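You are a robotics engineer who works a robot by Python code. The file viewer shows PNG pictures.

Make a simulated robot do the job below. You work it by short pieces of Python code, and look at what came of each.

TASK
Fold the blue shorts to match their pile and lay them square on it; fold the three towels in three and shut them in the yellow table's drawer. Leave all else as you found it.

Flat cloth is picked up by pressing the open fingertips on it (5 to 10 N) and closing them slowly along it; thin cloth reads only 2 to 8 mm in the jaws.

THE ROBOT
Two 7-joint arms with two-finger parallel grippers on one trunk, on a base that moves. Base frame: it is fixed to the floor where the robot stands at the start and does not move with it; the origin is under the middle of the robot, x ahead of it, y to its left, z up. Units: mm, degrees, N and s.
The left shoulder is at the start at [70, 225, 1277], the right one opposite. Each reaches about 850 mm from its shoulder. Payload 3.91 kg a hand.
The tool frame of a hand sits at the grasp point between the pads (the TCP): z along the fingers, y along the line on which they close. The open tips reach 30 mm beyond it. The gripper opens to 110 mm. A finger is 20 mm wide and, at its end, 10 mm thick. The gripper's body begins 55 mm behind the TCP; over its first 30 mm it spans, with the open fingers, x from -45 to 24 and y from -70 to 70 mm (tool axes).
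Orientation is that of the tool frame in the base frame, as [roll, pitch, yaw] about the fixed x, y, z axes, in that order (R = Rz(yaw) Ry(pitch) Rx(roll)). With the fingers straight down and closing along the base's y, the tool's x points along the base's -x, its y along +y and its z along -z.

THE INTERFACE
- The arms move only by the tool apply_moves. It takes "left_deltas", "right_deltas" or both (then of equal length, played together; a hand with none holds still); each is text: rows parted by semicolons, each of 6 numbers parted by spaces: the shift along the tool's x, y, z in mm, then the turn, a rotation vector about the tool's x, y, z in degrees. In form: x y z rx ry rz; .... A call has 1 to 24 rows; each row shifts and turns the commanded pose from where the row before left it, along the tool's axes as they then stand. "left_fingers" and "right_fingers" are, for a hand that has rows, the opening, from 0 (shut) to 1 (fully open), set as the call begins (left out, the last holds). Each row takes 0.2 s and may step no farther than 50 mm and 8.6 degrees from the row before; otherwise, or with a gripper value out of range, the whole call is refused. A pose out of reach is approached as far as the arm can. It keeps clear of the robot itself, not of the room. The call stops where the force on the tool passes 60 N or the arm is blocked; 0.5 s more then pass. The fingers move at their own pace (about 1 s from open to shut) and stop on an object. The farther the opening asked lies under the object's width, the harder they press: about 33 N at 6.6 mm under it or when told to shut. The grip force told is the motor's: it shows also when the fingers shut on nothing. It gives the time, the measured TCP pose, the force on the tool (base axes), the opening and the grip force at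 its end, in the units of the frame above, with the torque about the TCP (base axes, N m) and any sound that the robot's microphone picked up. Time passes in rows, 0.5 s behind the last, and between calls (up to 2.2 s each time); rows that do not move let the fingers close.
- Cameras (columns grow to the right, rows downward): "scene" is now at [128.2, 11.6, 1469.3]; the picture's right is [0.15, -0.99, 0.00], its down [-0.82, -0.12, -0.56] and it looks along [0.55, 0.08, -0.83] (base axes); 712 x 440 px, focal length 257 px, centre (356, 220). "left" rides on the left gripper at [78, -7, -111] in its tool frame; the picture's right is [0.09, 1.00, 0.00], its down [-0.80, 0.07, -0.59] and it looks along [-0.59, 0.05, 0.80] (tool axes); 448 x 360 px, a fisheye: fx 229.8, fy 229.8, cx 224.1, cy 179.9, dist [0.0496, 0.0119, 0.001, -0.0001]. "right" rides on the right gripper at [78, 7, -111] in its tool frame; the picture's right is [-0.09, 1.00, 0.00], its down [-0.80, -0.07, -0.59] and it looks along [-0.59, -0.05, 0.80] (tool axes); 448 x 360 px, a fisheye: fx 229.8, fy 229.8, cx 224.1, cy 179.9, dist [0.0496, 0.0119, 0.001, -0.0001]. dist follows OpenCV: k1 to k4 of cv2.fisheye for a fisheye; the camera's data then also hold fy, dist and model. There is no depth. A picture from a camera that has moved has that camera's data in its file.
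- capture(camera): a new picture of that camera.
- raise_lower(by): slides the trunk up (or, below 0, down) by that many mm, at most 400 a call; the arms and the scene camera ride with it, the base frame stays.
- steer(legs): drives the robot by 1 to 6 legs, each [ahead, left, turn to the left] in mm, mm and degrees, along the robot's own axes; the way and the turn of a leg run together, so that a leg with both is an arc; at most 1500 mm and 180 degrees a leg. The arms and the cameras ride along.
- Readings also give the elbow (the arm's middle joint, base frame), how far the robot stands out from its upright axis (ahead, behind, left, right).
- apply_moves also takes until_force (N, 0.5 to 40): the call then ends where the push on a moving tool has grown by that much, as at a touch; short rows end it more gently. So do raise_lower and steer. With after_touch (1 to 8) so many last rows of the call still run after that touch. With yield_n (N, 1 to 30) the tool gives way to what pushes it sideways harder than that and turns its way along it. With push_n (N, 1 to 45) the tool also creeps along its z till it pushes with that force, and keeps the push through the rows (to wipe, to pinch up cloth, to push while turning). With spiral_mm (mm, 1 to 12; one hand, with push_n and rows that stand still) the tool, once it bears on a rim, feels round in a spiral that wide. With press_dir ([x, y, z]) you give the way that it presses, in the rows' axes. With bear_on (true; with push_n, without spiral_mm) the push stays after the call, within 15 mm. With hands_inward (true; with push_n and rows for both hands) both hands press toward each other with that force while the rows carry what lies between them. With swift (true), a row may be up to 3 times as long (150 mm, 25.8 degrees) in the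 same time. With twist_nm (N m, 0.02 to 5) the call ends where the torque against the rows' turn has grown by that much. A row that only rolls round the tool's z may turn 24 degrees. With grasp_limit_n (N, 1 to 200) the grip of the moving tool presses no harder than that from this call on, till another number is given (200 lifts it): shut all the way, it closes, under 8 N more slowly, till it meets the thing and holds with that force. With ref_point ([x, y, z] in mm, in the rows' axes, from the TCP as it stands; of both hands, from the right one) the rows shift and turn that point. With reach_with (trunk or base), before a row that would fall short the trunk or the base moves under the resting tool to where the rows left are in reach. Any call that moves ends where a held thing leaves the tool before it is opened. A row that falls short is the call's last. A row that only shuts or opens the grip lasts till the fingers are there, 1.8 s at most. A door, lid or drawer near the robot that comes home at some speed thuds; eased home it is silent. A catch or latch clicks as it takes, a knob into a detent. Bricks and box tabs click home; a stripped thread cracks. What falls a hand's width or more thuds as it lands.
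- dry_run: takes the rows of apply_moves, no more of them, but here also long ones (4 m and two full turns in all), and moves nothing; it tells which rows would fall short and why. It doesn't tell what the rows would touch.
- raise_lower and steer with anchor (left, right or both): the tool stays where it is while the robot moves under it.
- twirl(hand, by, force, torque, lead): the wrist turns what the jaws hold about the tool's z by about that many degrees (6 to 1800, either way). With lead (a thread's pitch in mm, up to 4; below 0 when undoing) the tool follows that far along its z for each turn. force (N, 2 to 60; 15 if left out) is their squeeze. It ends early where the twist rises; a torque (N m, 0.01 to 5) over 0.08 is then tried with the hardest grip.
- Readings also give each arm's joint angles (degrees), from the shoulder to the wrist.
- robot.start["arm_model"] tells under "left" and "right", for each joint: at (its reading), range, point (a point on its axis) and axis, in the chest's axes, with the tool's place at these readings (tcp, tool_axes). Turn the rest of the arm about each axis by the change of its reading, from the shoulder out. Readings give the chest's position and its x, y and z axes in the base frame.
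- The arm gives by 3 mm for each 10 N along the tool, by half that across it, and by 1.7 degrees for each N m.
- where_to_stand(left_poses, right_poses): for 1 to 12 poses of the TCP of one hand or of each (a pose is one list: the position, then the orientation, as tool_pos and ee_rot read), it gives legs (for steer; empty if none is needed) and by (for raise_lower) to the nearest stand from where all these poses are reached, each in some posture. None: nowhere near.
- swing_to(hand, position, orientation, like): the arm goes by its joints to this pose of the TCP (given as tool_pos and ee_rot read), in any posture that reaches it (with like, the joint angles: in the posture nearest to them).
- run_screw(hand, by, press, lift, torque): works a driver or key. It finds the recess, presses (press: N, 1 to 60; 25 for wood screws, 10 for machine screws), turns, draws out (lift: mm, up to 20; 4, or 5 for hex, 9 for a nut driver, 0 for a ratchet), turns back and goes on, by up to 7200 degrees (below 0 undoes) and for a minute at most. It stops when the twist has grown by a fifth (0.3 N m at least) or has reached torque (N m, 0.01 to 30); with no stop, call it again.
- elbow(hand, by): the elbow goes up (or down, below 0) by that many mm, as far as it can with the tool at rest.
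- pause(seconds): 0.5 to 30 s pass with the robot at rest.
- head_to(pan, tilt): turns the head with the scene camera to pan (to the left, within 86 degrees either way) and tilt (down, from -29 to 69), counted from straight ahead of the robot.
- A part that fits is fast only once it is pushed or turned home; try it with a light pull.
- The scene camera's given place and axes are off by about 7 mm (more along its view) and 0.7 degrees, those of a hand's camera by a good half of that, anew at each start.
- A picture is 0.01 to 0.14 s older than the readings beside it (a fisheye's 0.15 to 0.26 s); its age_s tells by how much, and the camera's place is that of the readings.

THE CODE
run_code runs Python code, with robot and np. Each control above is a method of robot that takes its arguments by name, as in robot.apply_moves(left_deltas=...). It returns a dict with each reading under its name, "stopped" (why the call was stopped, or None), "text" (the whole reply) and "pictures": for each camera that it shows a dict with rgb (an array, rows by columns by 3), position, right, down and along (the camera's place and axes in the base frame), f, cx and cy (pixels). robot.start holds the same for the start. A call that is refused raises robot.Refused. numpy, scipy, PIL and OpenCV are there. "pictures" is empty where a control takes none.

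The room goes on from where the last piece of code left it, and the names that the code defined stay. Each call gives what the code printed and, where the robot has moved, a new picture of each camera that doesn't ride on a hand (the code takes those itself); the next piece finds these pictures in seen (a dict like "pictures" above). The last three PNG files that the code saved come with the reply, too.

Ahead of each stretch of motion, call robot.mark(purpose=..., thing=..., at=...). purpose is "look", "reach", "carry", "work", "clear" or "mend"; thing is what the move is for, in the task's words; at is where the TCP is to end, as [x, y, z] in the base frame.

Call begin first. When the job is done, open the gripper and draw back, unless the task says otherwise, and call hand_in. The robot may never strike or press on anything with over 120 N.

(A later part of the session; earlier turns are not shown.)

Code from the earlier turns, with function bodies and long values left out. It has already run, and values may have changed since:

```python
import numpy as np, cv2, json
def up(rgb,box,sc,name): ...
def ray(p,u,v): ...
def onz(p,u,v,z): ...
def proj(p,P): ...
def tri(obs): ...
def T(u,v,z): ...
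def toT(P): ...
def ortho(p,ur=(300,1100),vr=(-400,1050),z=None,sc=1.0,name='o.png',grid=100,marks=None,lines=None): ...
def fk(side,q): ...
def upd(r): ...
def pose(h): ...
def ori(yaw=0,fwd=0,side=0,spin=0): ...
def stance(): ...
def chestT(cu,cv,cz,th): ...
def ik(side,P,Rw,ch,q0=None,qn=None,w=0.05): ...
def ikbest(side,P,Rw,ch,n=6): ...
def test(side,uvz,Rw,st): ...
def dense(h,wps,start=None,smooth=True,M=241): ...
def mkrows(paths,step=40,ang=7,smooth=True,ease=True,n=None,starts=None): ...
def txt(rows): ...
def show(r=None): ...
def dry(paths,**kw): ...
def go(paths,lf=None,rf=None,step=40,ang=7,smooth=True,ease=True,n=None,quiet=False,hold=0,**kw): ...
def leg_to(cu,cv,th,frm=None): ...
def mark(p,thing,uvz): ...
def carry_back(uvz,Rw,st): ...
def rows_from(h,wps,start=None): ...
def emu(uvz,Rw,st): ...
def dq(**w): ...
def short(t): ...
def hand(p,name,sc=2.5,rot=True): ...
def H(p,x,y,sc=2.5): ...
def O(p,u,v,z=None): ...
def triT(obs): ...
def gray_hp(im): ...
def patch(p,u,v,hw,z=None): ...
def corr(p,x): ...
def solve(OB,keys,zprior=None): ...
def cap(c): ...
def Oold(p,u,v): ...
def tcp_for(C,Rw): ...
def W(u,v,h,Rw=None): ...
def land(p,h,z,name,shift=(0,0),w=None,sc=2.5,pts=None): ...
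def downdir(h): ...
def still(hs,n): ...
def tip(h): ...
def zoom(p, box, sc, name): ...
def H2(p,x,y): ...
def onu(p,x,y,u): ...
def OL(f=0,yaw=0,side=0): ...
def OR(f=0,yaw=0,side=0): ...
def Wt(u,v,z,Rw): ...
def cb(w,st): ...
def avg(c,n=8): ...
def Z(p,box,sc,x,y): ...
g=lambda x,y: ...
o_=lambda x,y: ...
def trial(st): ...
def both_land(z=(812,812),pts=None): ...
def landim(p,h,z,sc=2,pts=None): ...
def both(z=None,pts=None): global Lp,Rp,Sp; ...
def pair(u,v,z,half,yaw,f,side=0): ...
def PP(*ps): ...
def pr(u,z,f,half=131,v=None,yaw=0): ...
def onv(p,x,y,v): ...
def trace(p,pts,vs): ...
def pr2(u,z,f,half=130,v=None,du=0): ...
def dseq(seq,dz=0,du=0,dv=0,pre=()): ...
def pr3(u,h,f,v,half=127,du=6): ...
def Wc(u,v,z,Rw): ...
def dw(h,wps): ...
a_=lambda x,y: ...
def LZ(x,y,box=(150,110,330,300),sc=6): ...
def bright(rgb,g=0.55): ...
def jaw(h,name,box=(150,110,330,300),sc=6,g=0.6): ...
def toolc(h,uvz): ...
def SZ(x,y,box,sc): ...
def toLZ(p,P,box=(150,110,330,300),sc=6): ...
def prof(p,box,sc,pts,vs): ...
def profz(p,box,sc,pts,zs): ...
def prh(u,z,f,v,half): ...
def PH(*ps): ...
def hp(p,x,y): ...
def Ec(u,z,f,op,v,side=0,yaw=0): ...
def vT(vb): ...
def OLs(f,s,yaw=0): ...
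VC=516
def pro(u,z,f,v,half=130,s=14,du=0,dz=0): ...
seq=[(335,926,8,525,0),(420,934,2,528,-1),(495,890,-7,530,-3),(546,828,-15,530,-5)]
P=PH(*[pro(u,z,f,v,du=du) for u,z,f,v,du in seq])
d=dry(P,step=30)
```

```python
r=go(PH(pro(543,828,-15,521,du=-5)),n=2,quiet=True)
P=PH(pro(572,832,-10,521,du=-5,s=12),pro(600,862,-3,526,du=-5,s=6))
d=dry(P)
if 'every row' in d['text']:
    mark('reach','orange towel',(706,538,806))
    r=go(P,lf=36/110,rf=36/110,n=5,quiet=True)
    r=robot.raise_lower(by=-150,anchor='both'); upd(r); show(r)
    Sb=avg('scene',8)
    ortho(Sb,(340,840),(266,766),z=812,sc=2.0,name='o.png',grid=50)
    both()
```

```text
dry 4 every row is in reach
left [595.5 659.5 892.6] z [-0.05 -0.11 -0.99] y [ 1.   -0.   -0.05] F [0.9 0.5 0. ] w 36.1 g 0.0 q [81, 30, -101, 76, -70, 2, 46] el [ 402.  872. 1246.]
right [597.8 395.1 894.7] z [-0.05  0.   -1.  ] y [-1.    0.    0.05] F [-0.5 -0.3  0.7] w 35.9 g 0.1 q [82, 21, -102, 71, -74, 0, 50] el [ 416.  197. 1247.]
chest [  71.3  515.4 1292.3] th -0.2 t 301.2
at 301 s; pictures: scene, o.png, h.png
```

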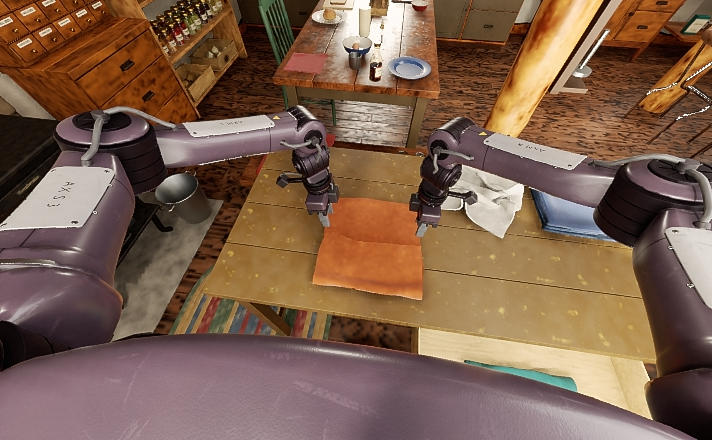

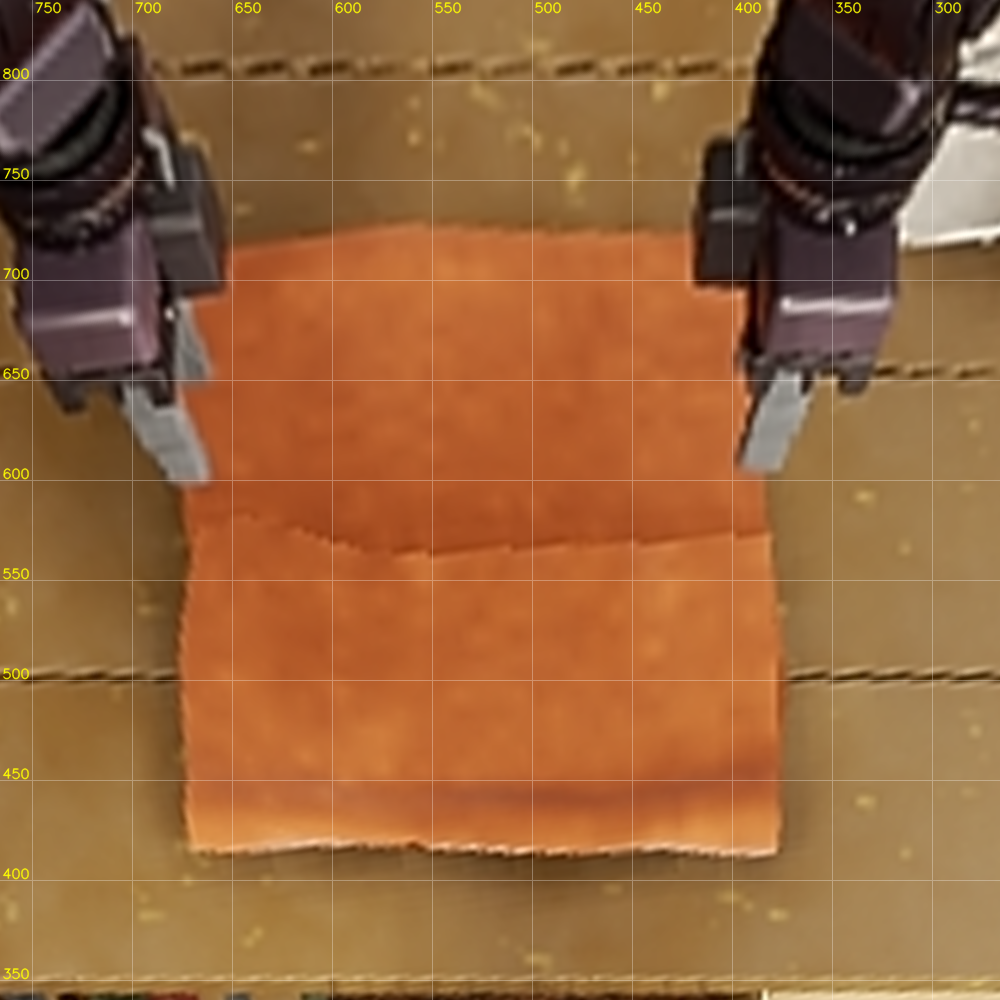

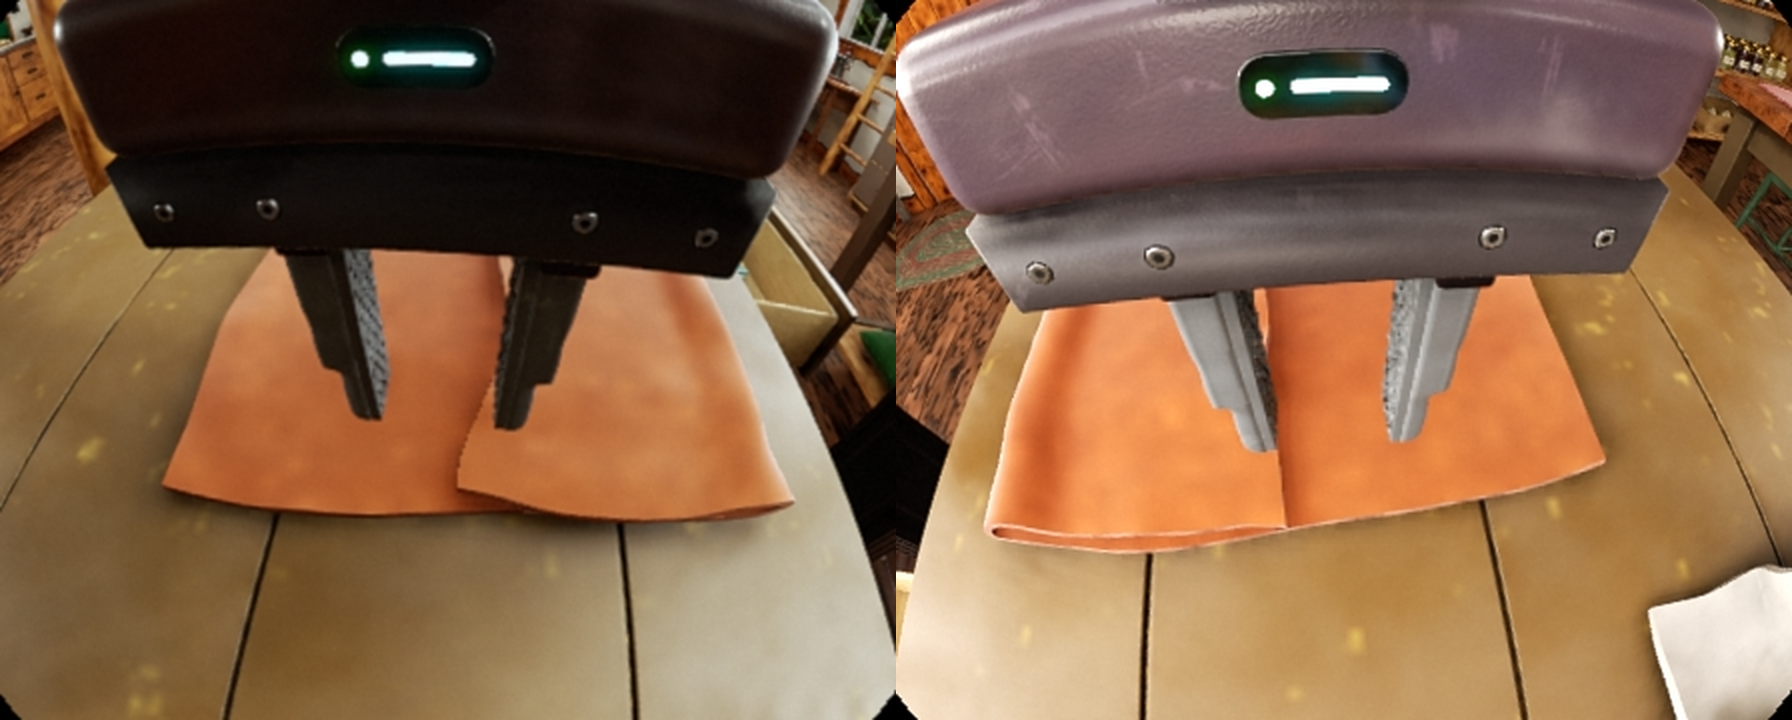

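```python
for nm,o in dict(BL=H2(Lp,164,487),BL2=H2(Lp,190,420),BR=H2(Rp,1605-896,460),BR2=H2(Rp,1580-896,400),AL=H2(Lp,458,488),AR=H2(Rp,1286-896,527),noseL=H2(Lp,795,502),noseR=H2(Rp,984-896,528)).items():
    print(nm,np.round(toT(np.array(onz(*o,810 if nm[0]=='B' else 815)))))
for f in (0,2,4):
    P={'left':[Wt(660,662,860,OL(f)),Wt(700,666,832,OL(f)),Wt(703,666,805,OL(f))],'right':[Wt(664,403,860,OR(f)),Wt(708,410,832,OR(f)),Wt(711,411,805,OR(f))]}
    d=dry(P)
```

```text
BL [720. 682. 810.]
BL2 [723. 643. 810.]
BR [724. 390. 810.]
BR2 [723. 425. 810.]
AL [585. 663. 815.]
AR [568. 378. 815.]
noseL [409. 663. 815.]
noseR [405. 379. 815.]
dry 5 right hand would fall short: row 4, 5 (row 4: joint 3 at its end (1 is at the shoulder); short by 3.0 mm and 0.0 degrees; another posture of the arm reaches the last pose; with reach_with the robot looks for a place from which the rows are in reach)
dry 5 every row is in reach
dry 5 every row is in reach
at 301 s; pictures: scene
```

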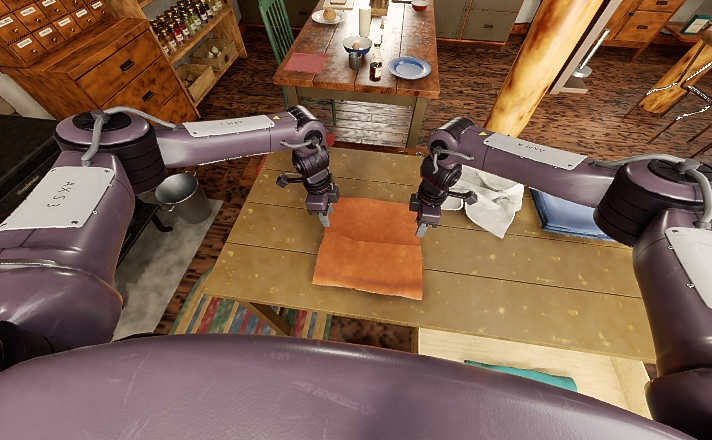

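```python
for f in (1,1.5,2):
    P={'left':[Wt(660,662,860,OL(f)),Wt(703,663,832,OL(0)),Wt(707,663,804,OL(0))],'right':[Wt(664,403,860,OR(f)),Wt(706,410,832,OR(f)),Wt(709.5,410,804,OR(f))]}
    d=dry(P)
    if 'every row' in d['text']:
        r=go(P,step=30,quiet=True)
        r=robot.apply_moves(**still(['left','right'],4),push_n=6); upd(r); show(r)
        La=jaw('left','l1.png',box=(110,150,320,290),sc=4)
        Ra=jaw('right','r1.png',box=(130,150,340,290),sc=4,g=0.9)
        break
```

```text
dry 5 right hand would fall short: row 5 (row 5: joint 3 at its end (1 is at the shoulder); short by 10.0 mm and 0.0 degrees; another posture of the arm reaches the last pose; with reach_with the robot looks for a place from which the rows are in reach)
dry 5 every row is in reach
left [710.3 661.8 833.2] z [-0.    0.01 -1.  ] y [ 1.  0. -0.] F [ 1.8 -0.8  8.2] w 36.1 g 0.1 q [74, -8, -146, 14, -52, 43, 46] el [ 416.  689. 1194.]
right [707.8 409.9 833.7] z [ 0.03  0.   -1.  ] y [-1.   -0.   -0.03] F [-0.   2.1  6.5] w 35.9 g 0.0 q [75, -11, -145, 16, -51, 40, 50] el [ 412.  356. 1199.]
chest [  70.2  515.3 1291. ] th -0.2 t 304.8
left joints allow a turn about the tool's z of: [220.0, -130.0] | right joints allow a turn about the tool's z of: [120.0, -220.0]
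at 305 s; pictures: scene, l1.png, r1.png
```

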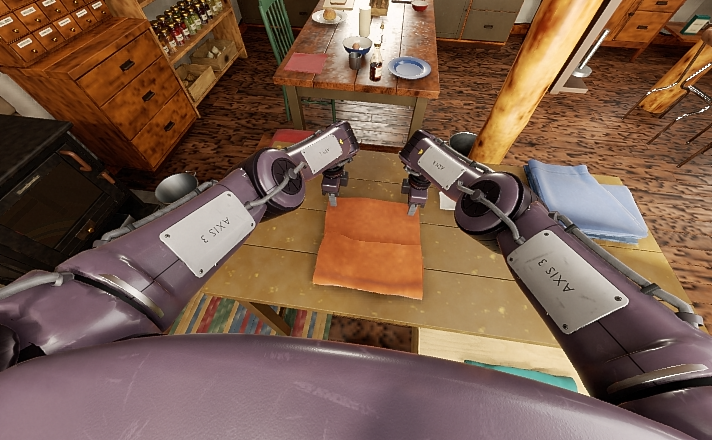

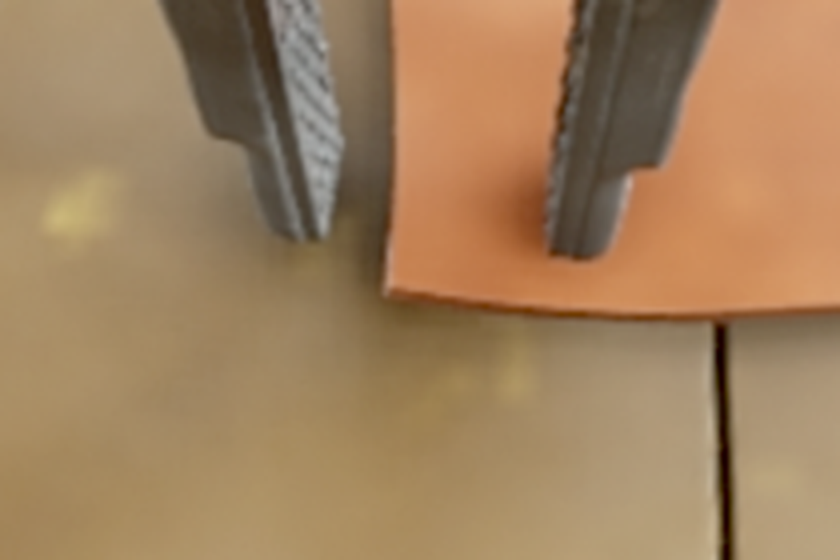

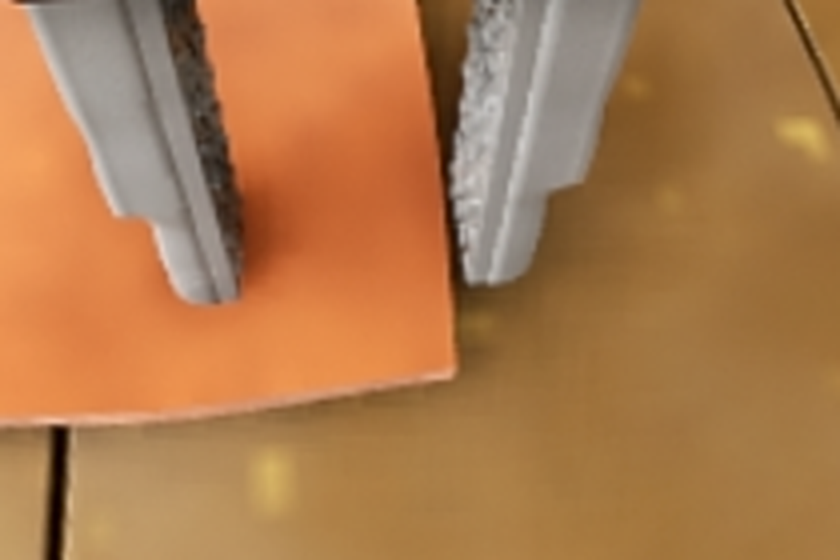

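```python
r=robot.apply_moves(**still(['left','right'],3),left_fingers=0,right_fingers=0,push_n=6,grasp_limit_n=20); upd(r); show(r)
print(tip('left'),tip('right'))
La=jaw('left','l1.png',box=(110,130,320,290),sc=4)
Ra=jaw('right','r1.png',box=(130,130,340,290),sc=4,g=0.9)
Sb=avg('scene',8)
ortho(Sb,(340,840),(266,766),z=815,sc=2.0,name='o.png',grid=50)
```

```text
left [710.3 661.1 833.8] z [ 0.  0. -1.] y [ 1. -0.  0.] F [ 0.2 -0.6  6.6] w 3.5 g 20.3 q [74, -7, -144, 14, -52, 42, 45] el [ 417.  690. 1196.]
right [707.6 409.9 833.7] z [ 0.03  0.   -1.  ] y [-1.   -0.   -0.03] F [-1.1  1.3  6.2] w 4.4 g 20.7 q [75, -11, -146, 15, -50, 41, 50] el [ 411.  357. 1198.]
chest [  69.9  515.2 1290.9] th -0.2 t 307.2
left joints allow a turn about the tool's z of: [220.0, -130.0] | right joints allow a turn about the tool's z of: [120.0, -220.0]
[710.39678138 661.21869491 803.80036554] [708.42727084 409.97452089 803.71032593]
at 307 s; pictures: scene, l1.png, r1.png, o.png
```

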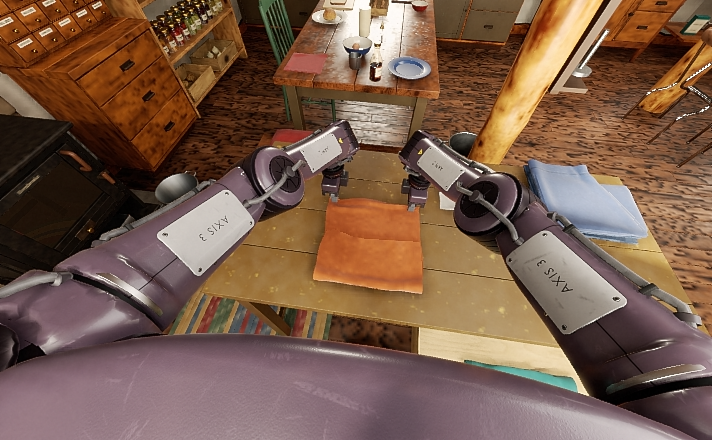

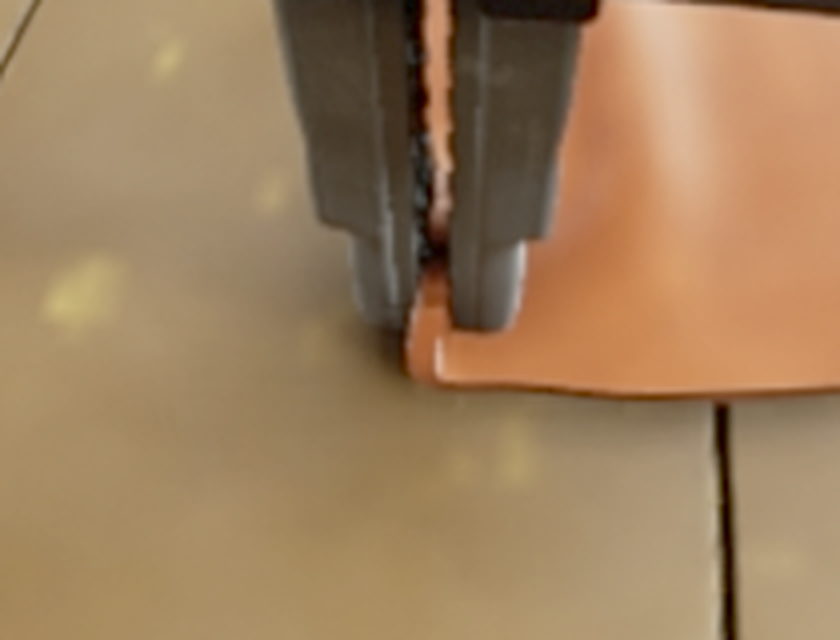

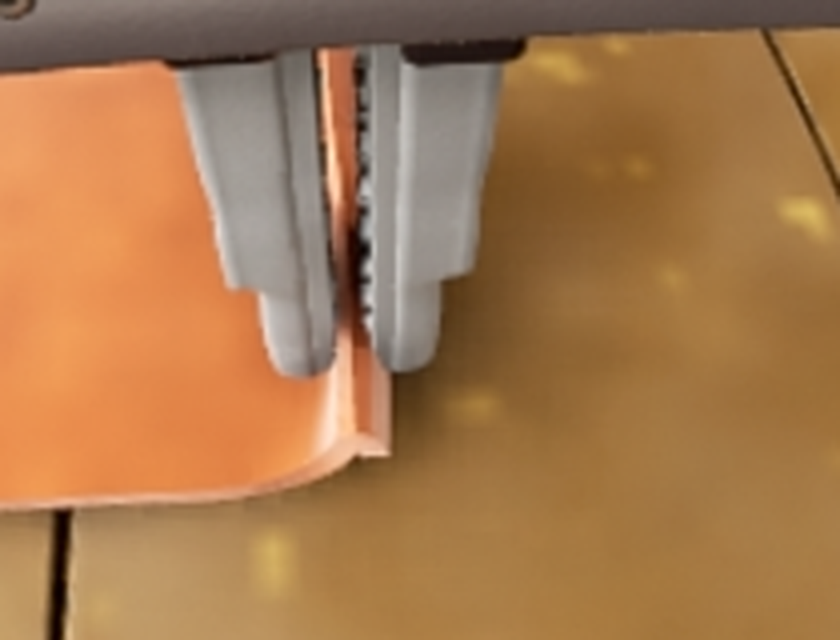

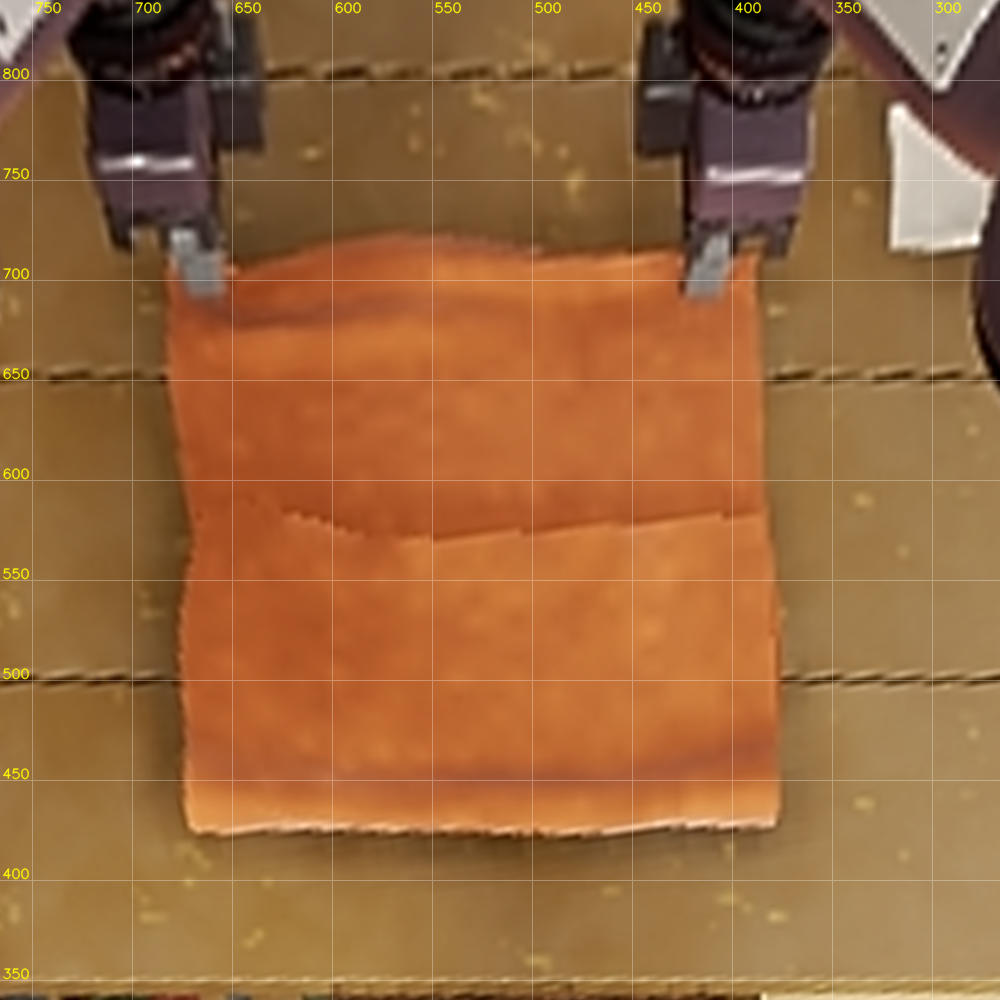

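```python
Lw=[(705,822,3,661),(680,865,7,659),(635,902,13,657),(585,917,20,655),(530,896,28,653),(490,859,35,652),(467,831,40,652)]
Rw=[(704,822,4,410),(680,863,7,408),(637,899,13,406),(589,912,20,404),(537,892,28,402),(498,857,35,400),(476,831,40,400)]
P={'left':[Wt(u,v,z,OL(f)) for u,z,f,v in Lw],'right':[Wt(u,v,z,OR(f)) for u,z,f,v in Rw]}
d=dry(P,step=28)
if 'every row' in d['text']:
    mark('work','orange towel',(467,526,831))
    r=go(P,step=28)
    Sb=avg('scene',8)
    ortho(Sb,(340,740),(266,766),z=818,sc=2.0,name='o.png',grid=50)
    La=jaw('left','l1.png',box=(100,160,300,290),sc=6,g=0.8)
    Ra=jaw('right','r1.png',box=(140,170,340,300),sc=6,g=1.1)
```

```text
dry 14 every row is in reach
left [443.8 652.2 853. ] z [ 0.64  0.   -0.77] y [0.77 0.   0.64] F [ 1.6 -0.9 -1.2] w 2.8 g 18.2 q [84, 34, -139, 122, -25, -68, 63] el [ 391.  894. 1250.]
right [453.8 399.7 851.4] z [ 0.64 -0.   -0.77] y [-0.77  0.   -0.64] F [-0.4  2.4 -0.5] w 4.4 g 21.1 q [82, 28, -134, 119, -36, -67, 73] el [ 400.  158. 1240.]
chest [  69.7  515.2 1290.8] th -0.2 t 310.5
left joints allow a turn about the tool's z of: [260.0, -280.0] | right joints allow a turn about the tool's z of: [280.0, -270.0]
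at 310 s; pictures: scene, o.png, l1.png, r1.png
```

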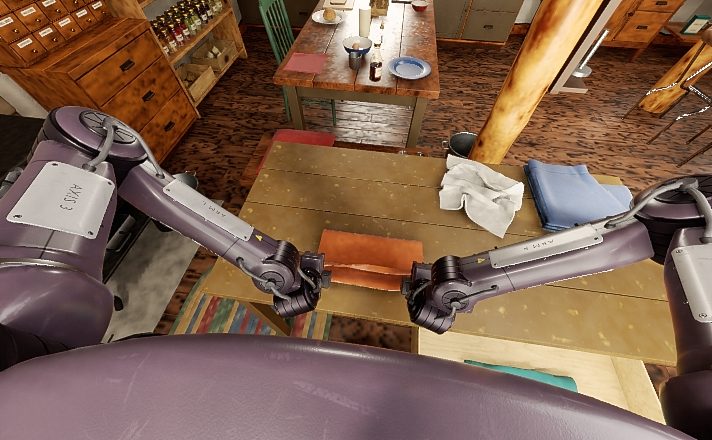

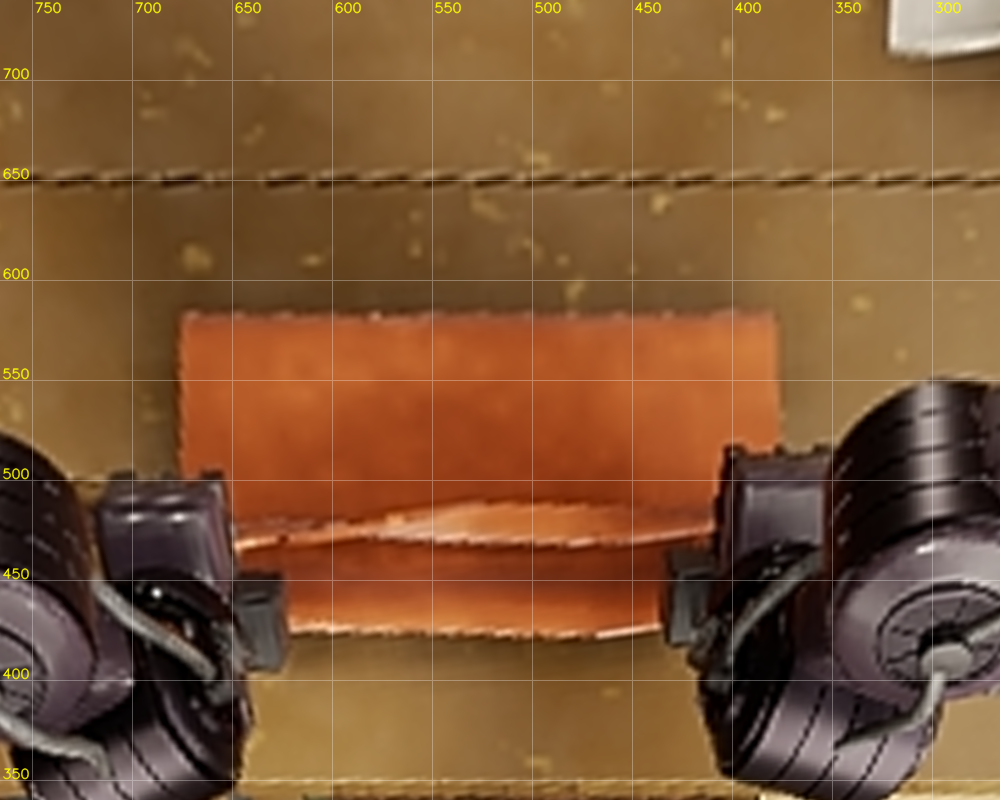

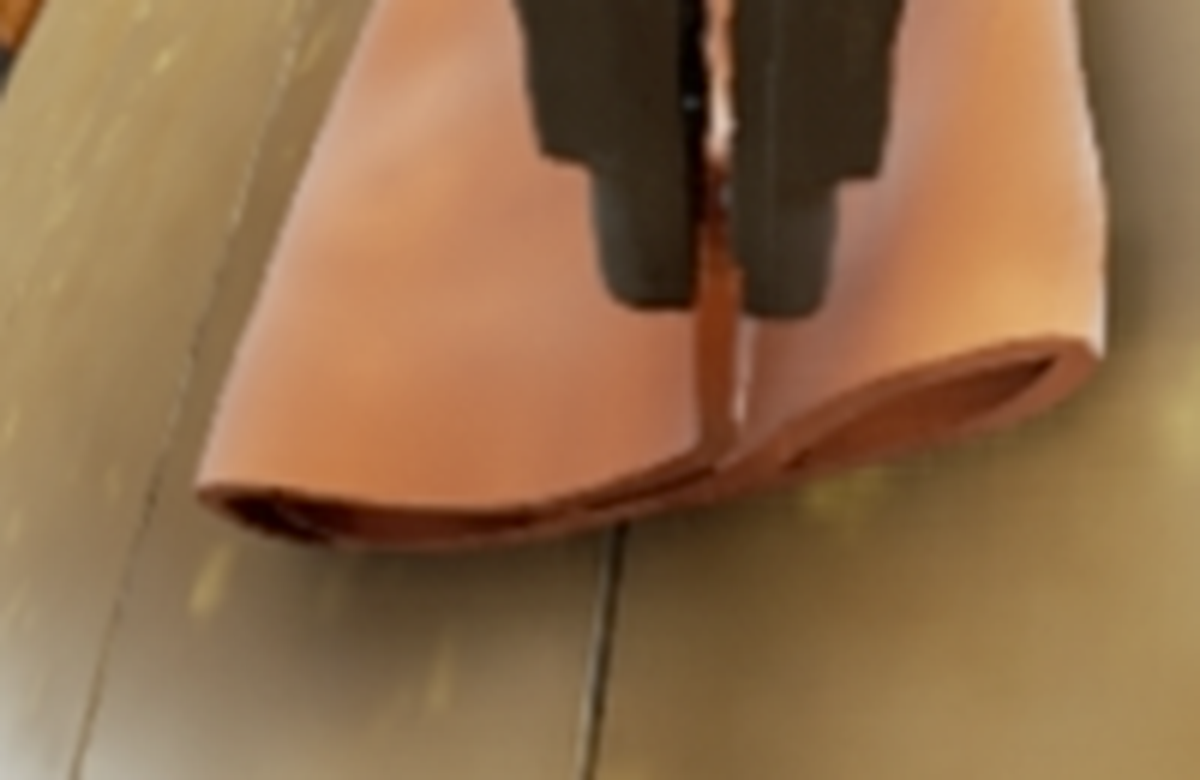

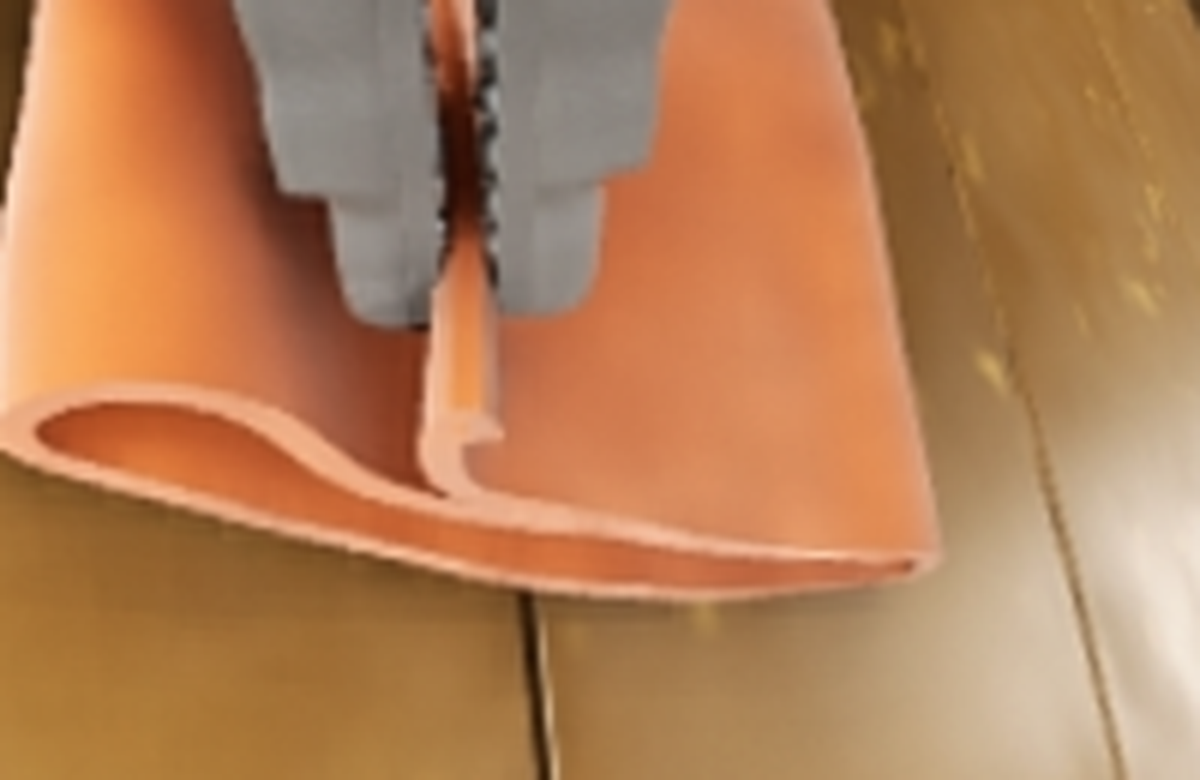

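```python
P={'left':[Wt(445,652,829,OL(22)),Wt(422,652,831,OL(12))],
   'right':[Wt(448,400,828,OR(22)),Wt(420,401,829,OR(12))]}
d=dry(P,step=26)
if 'every row' in d['text']:
    r=go(P,lf=28/110,rf=28/110,n=5)
    Sb=avg('scene',8)
    ortho(Sb,(340,740),(266,766),z=820,sc=2.0,name='o.png',grid=50)
    La=jaw('left','l1.png',box=(60,130,300,290),sc=5,g=0.8)
    Ra=jaw('right','r1.png',box=(150,140,390,300),sc=5,g=1.1)
```

```text
dry 5 every row is in reach
left [416.8 653.1 859.8] z [ 0.21 -0.   -0.98] y [0.98 0.   0.21] F [ 2.3  0.8 -0.2] w 27.6 g 0.0 q [79, 41, -116, 121, -60, -36, 75] el [ 369.  922. 1237.]
right [417.7 402.2 856.2] z [ 0.21 -0.01 -0.98] y [-0.98 -0.   -0.21] F [-1.1  0.5  0.4] w 28.3 g 0.0 q [80, 33, -118, 118, -62, -34, 80] el [ 389.  140. 1238.]
chest [  69.8  515.4 1289.6] th -0.2 t 312.7
left joints allow a turn about the tool's z of: [260.0, -100.0] | right joints allow a turn about the tool's z of: [100.0, -260.0]
at 313 s; pictures: scene, o.png, l1.png, r1.png
```

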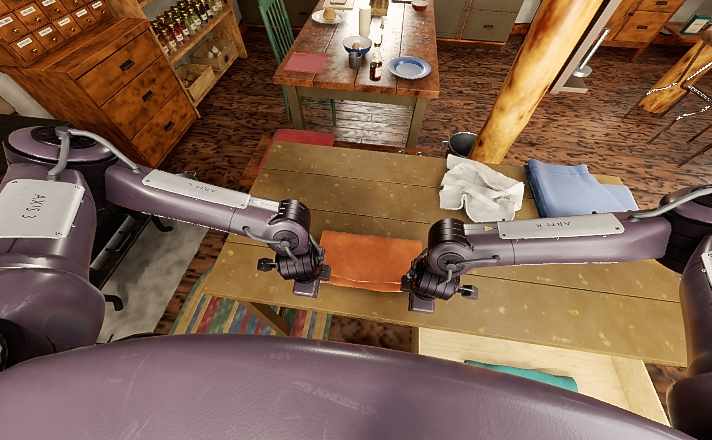

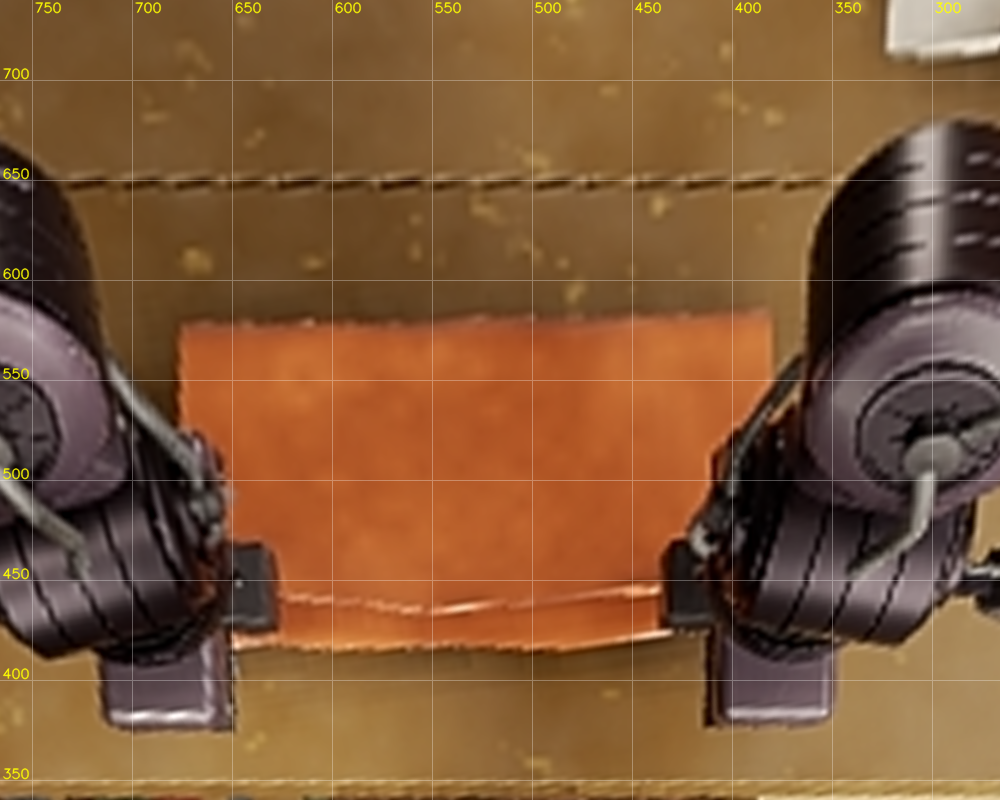

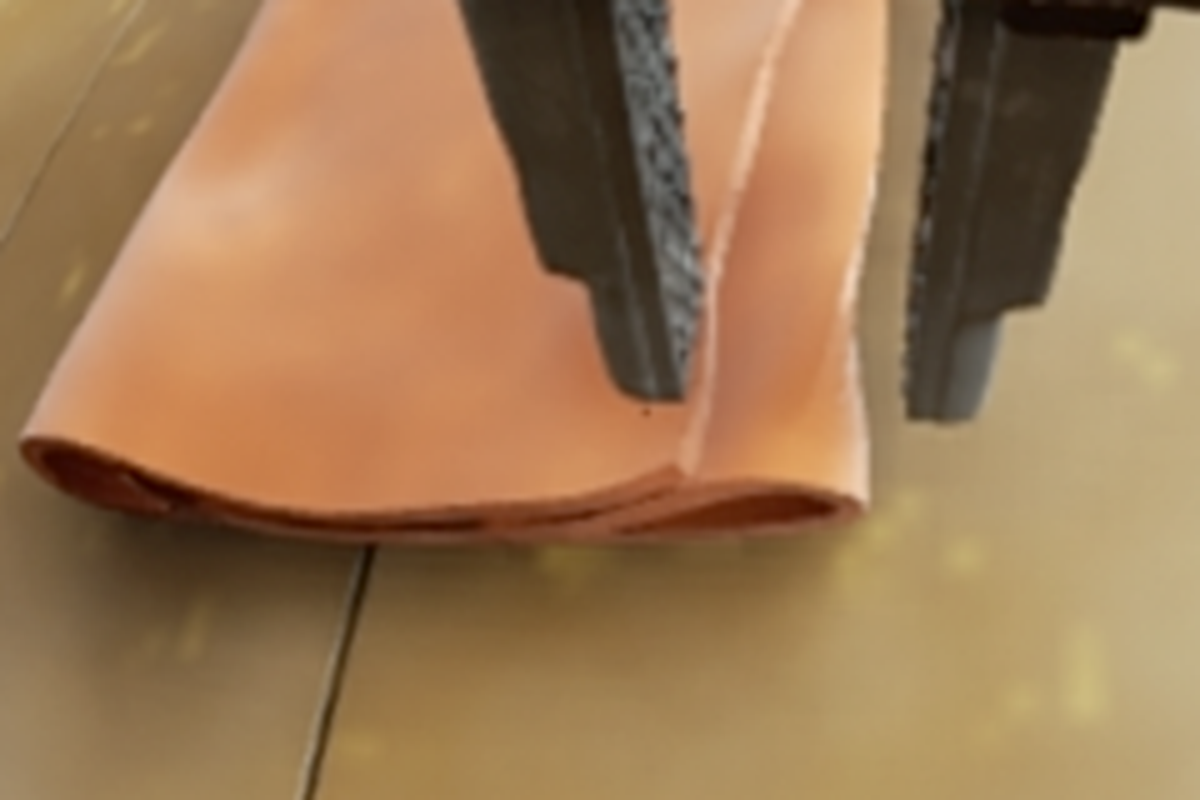

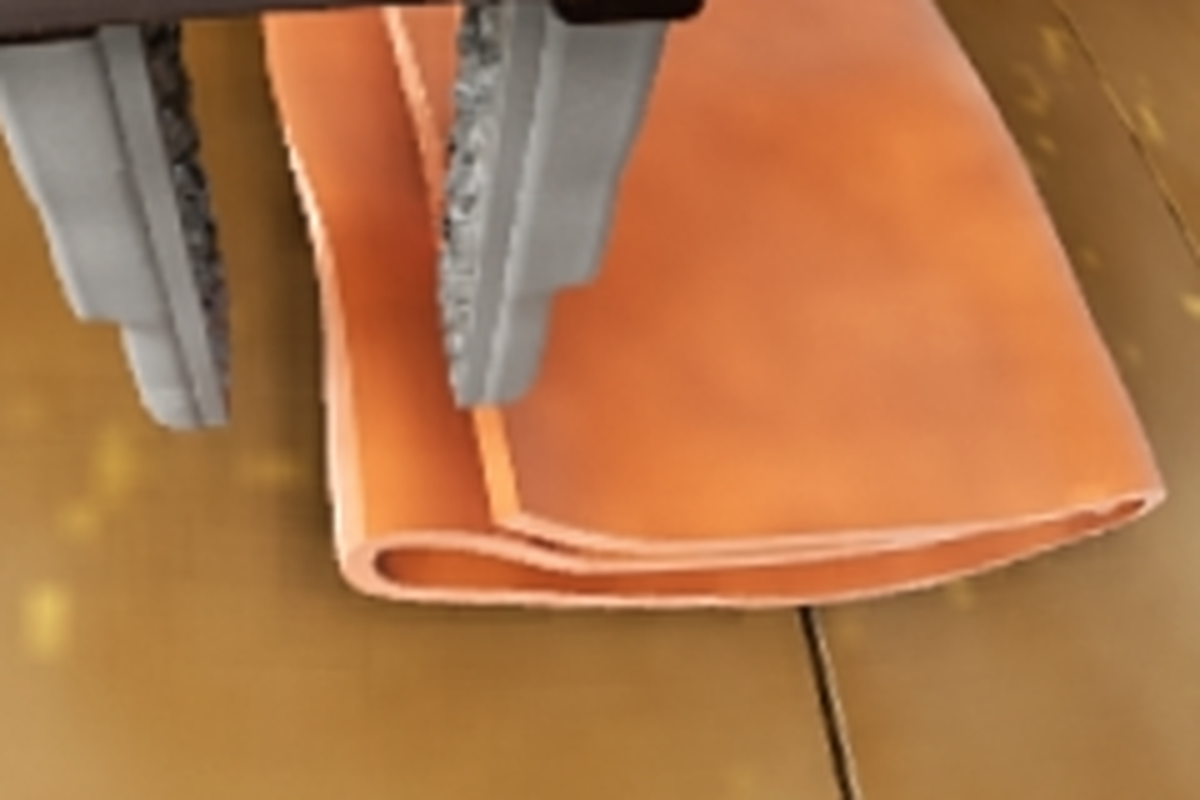

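```python
profz(La,(60,130,300,290),5,dict(nose0=(868,500),nose1=(853,330),nose2=(878,150),B0=(692,472),B1=(715,300),far=(22,442),bot=(500,540)),(808,818,824))
profz(Ra,(150,140,390,300),5,dict(nose0=(340,565),nose1=(325,380),nose2=(285,160),B0=(495,522),B1=(430,180),far=(1165,492),bot=(600,605)),(808,818,824))
```

```text
nose0      [(418, 663), (416, 668), (415, 670)]
nose1      [(423, 632), (420, 638), (419, 642)]
nose2      [(420, 591), (418, 600), (417, 606)]
B0         [(447, 658), (443, 663), (441, 666)]
B1         [(448, 624), (444, 631), (442, 635)]
far        [(610, 655), (596, 660), (587, 663)]
bot        [(479, 671), (473, 675), (470, 677)]
nose0      [(422, 381), (420, 377), (419, 375)]
nose1      [(422, 412), (420, 406), (419, 403)]
nose2      [(418, 456), (416, 448), (415, 443)]
B0         [(447, 387), (443, 383), (441, 381)]
B1         [(445, 453), (441, 445), (439, 441)]
far        [(599, 384), (586, 380), (578, 378)]
bot        [(462, 373), (458, 370), (455, 368)]
at 313 s; pictures: none, as the robot has not moved
```

```python
P={'left':[Wt(430,649,840,OL(9)),Wt(440,647,832,OL(7)),Wt(441,646,808,OL(6))],
   'right':[Wt(431,401,839,OR(9)),Wt(442,401,832,OR(7)),Wt(443,401,808,OR(6))]}
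d=dry(P,n=5)
if 'every row' in d['text']:
    mark('reach','orange towel',(441,646,808))
    r=go(P,lf=56/110,rf=56/110,n=5,quiet=True)
    r=robot.apply_moves(**still(['left','right'],5),push_n=6); upd(r); show(r)
    print(tip('left'),tip('right'))
    La=jaw('left','l1.png',box=(90,150,320,290),sc=5,g=0.8)
    Ra=jaw('right','r1.png',box=(120,150,350,290),sc=5,g=1.1)
```

```text
dry 5 every row is in reach
left [438.5 645.4 837. ] z [ 0.11  0.   -0.99] y [ 0.99 -0.    0.11] F [0.5 0.3 4.6] w 55.7 g 0.1 q [78, 36, -115, 110, -60, -26, 70] el [ 382.  902. 1230.]
right [439.7 400.5 836.6] z [ 0.11  0.   -0.99] y [-0.99  0.   -0.11] F [-2.2 -0.9  5.4] w 56.1 g 0.0 q [79, 33, -116, 109, -60, -25, 72] el [ 388.  142. 1231.]
chest [  68.9  515.2 1290.4] th -0.2 t 315.4
left joints allow a turn about the tool's z of: [250.0, -110.0] | right joints allow a turn about the tool's z of: [110.0, -260.0]
[441.64450322 645.45448019 807.17004341] [443.08356366 400.59919895 806.79302593]
at 315 s; pictures: scene, l1.png, r1.png
```

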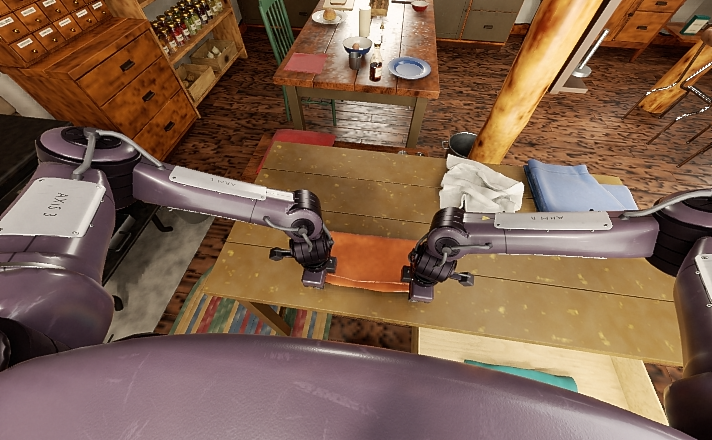

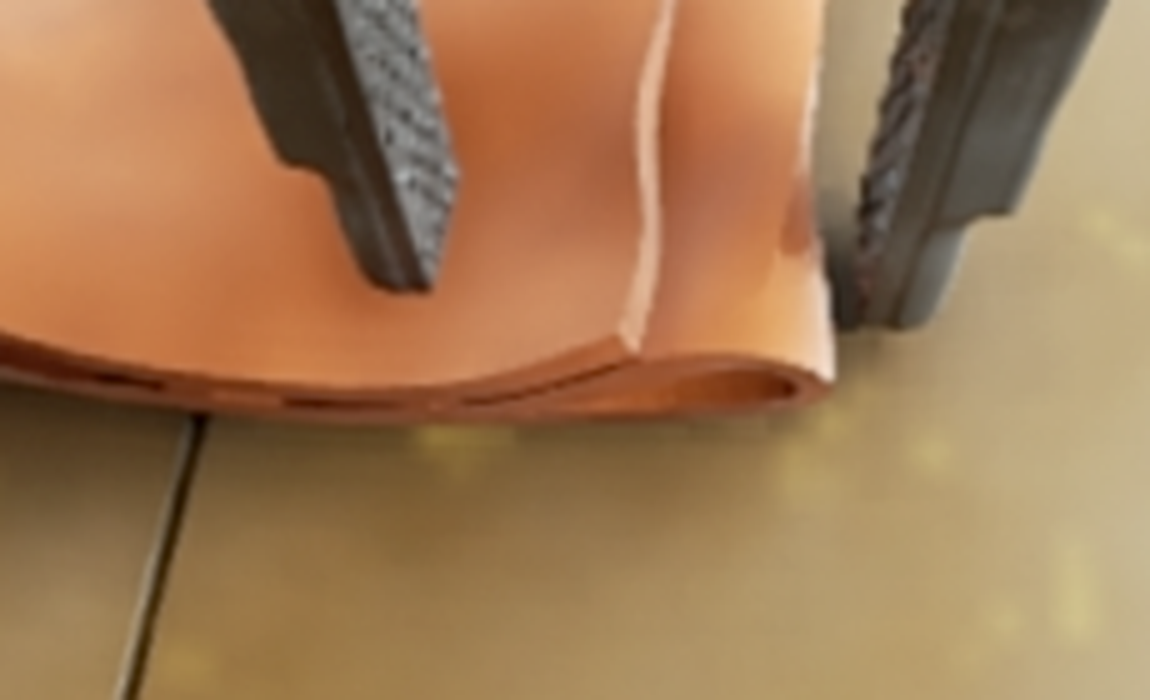

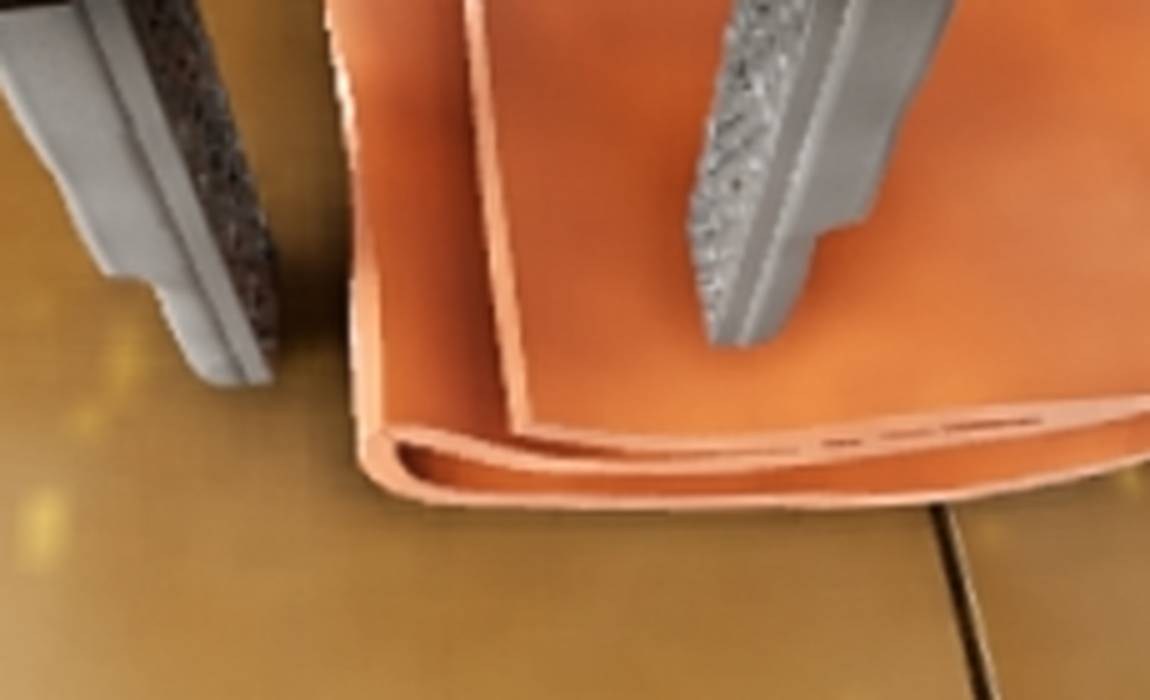

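```python
r=robot.apply_moves(**still(['left','right'],3),left_fingers=0,right_fingers=0,push_n=6,grasp_limit_n=30); upd(r); show(r)
print(tip('left'),tip('right'))
La=jaw('left','l1.png',box=(110,120,320,290),sc=5,g=0.8)
Ra=jaw('right','r1.png',box=(130,120,340,290),sc=5,g=1.1)
```

```text
left [439.4 644.8 838.8] z [ 0.1  -0.   -0.99] y [ 0.99 -0.    0.1 ] F [0.9 0.4 7. ] w 8.5 g 16.1 q [78, 36, -115, 110, -60, -25, 70] el [ 381.  902. 1231.]
right [439.3 402.  838.6] z [ 0.11  0.01 -0.99] y [-0.99  0.   -0.11] F [-1.5  1.8  6.3] w 7.8 g 17.0 q [79, 33, -116, 109, -60, -25, 72] el [ 388.  140. 1231.]
chest [  68.8  515.3 1290.4] th -0.2 t 317.7
left joints allow a turn about the tool's z of: [250.0, -110.0] | right joints allow a turn about the tool's z of: [110.0, -260.0]
[442.47788508 644.81521013 808.95891549] [442.57197331 402.27509076 808.78280632]
at 318 s; pictures: scene, l1.png, r1.png
```

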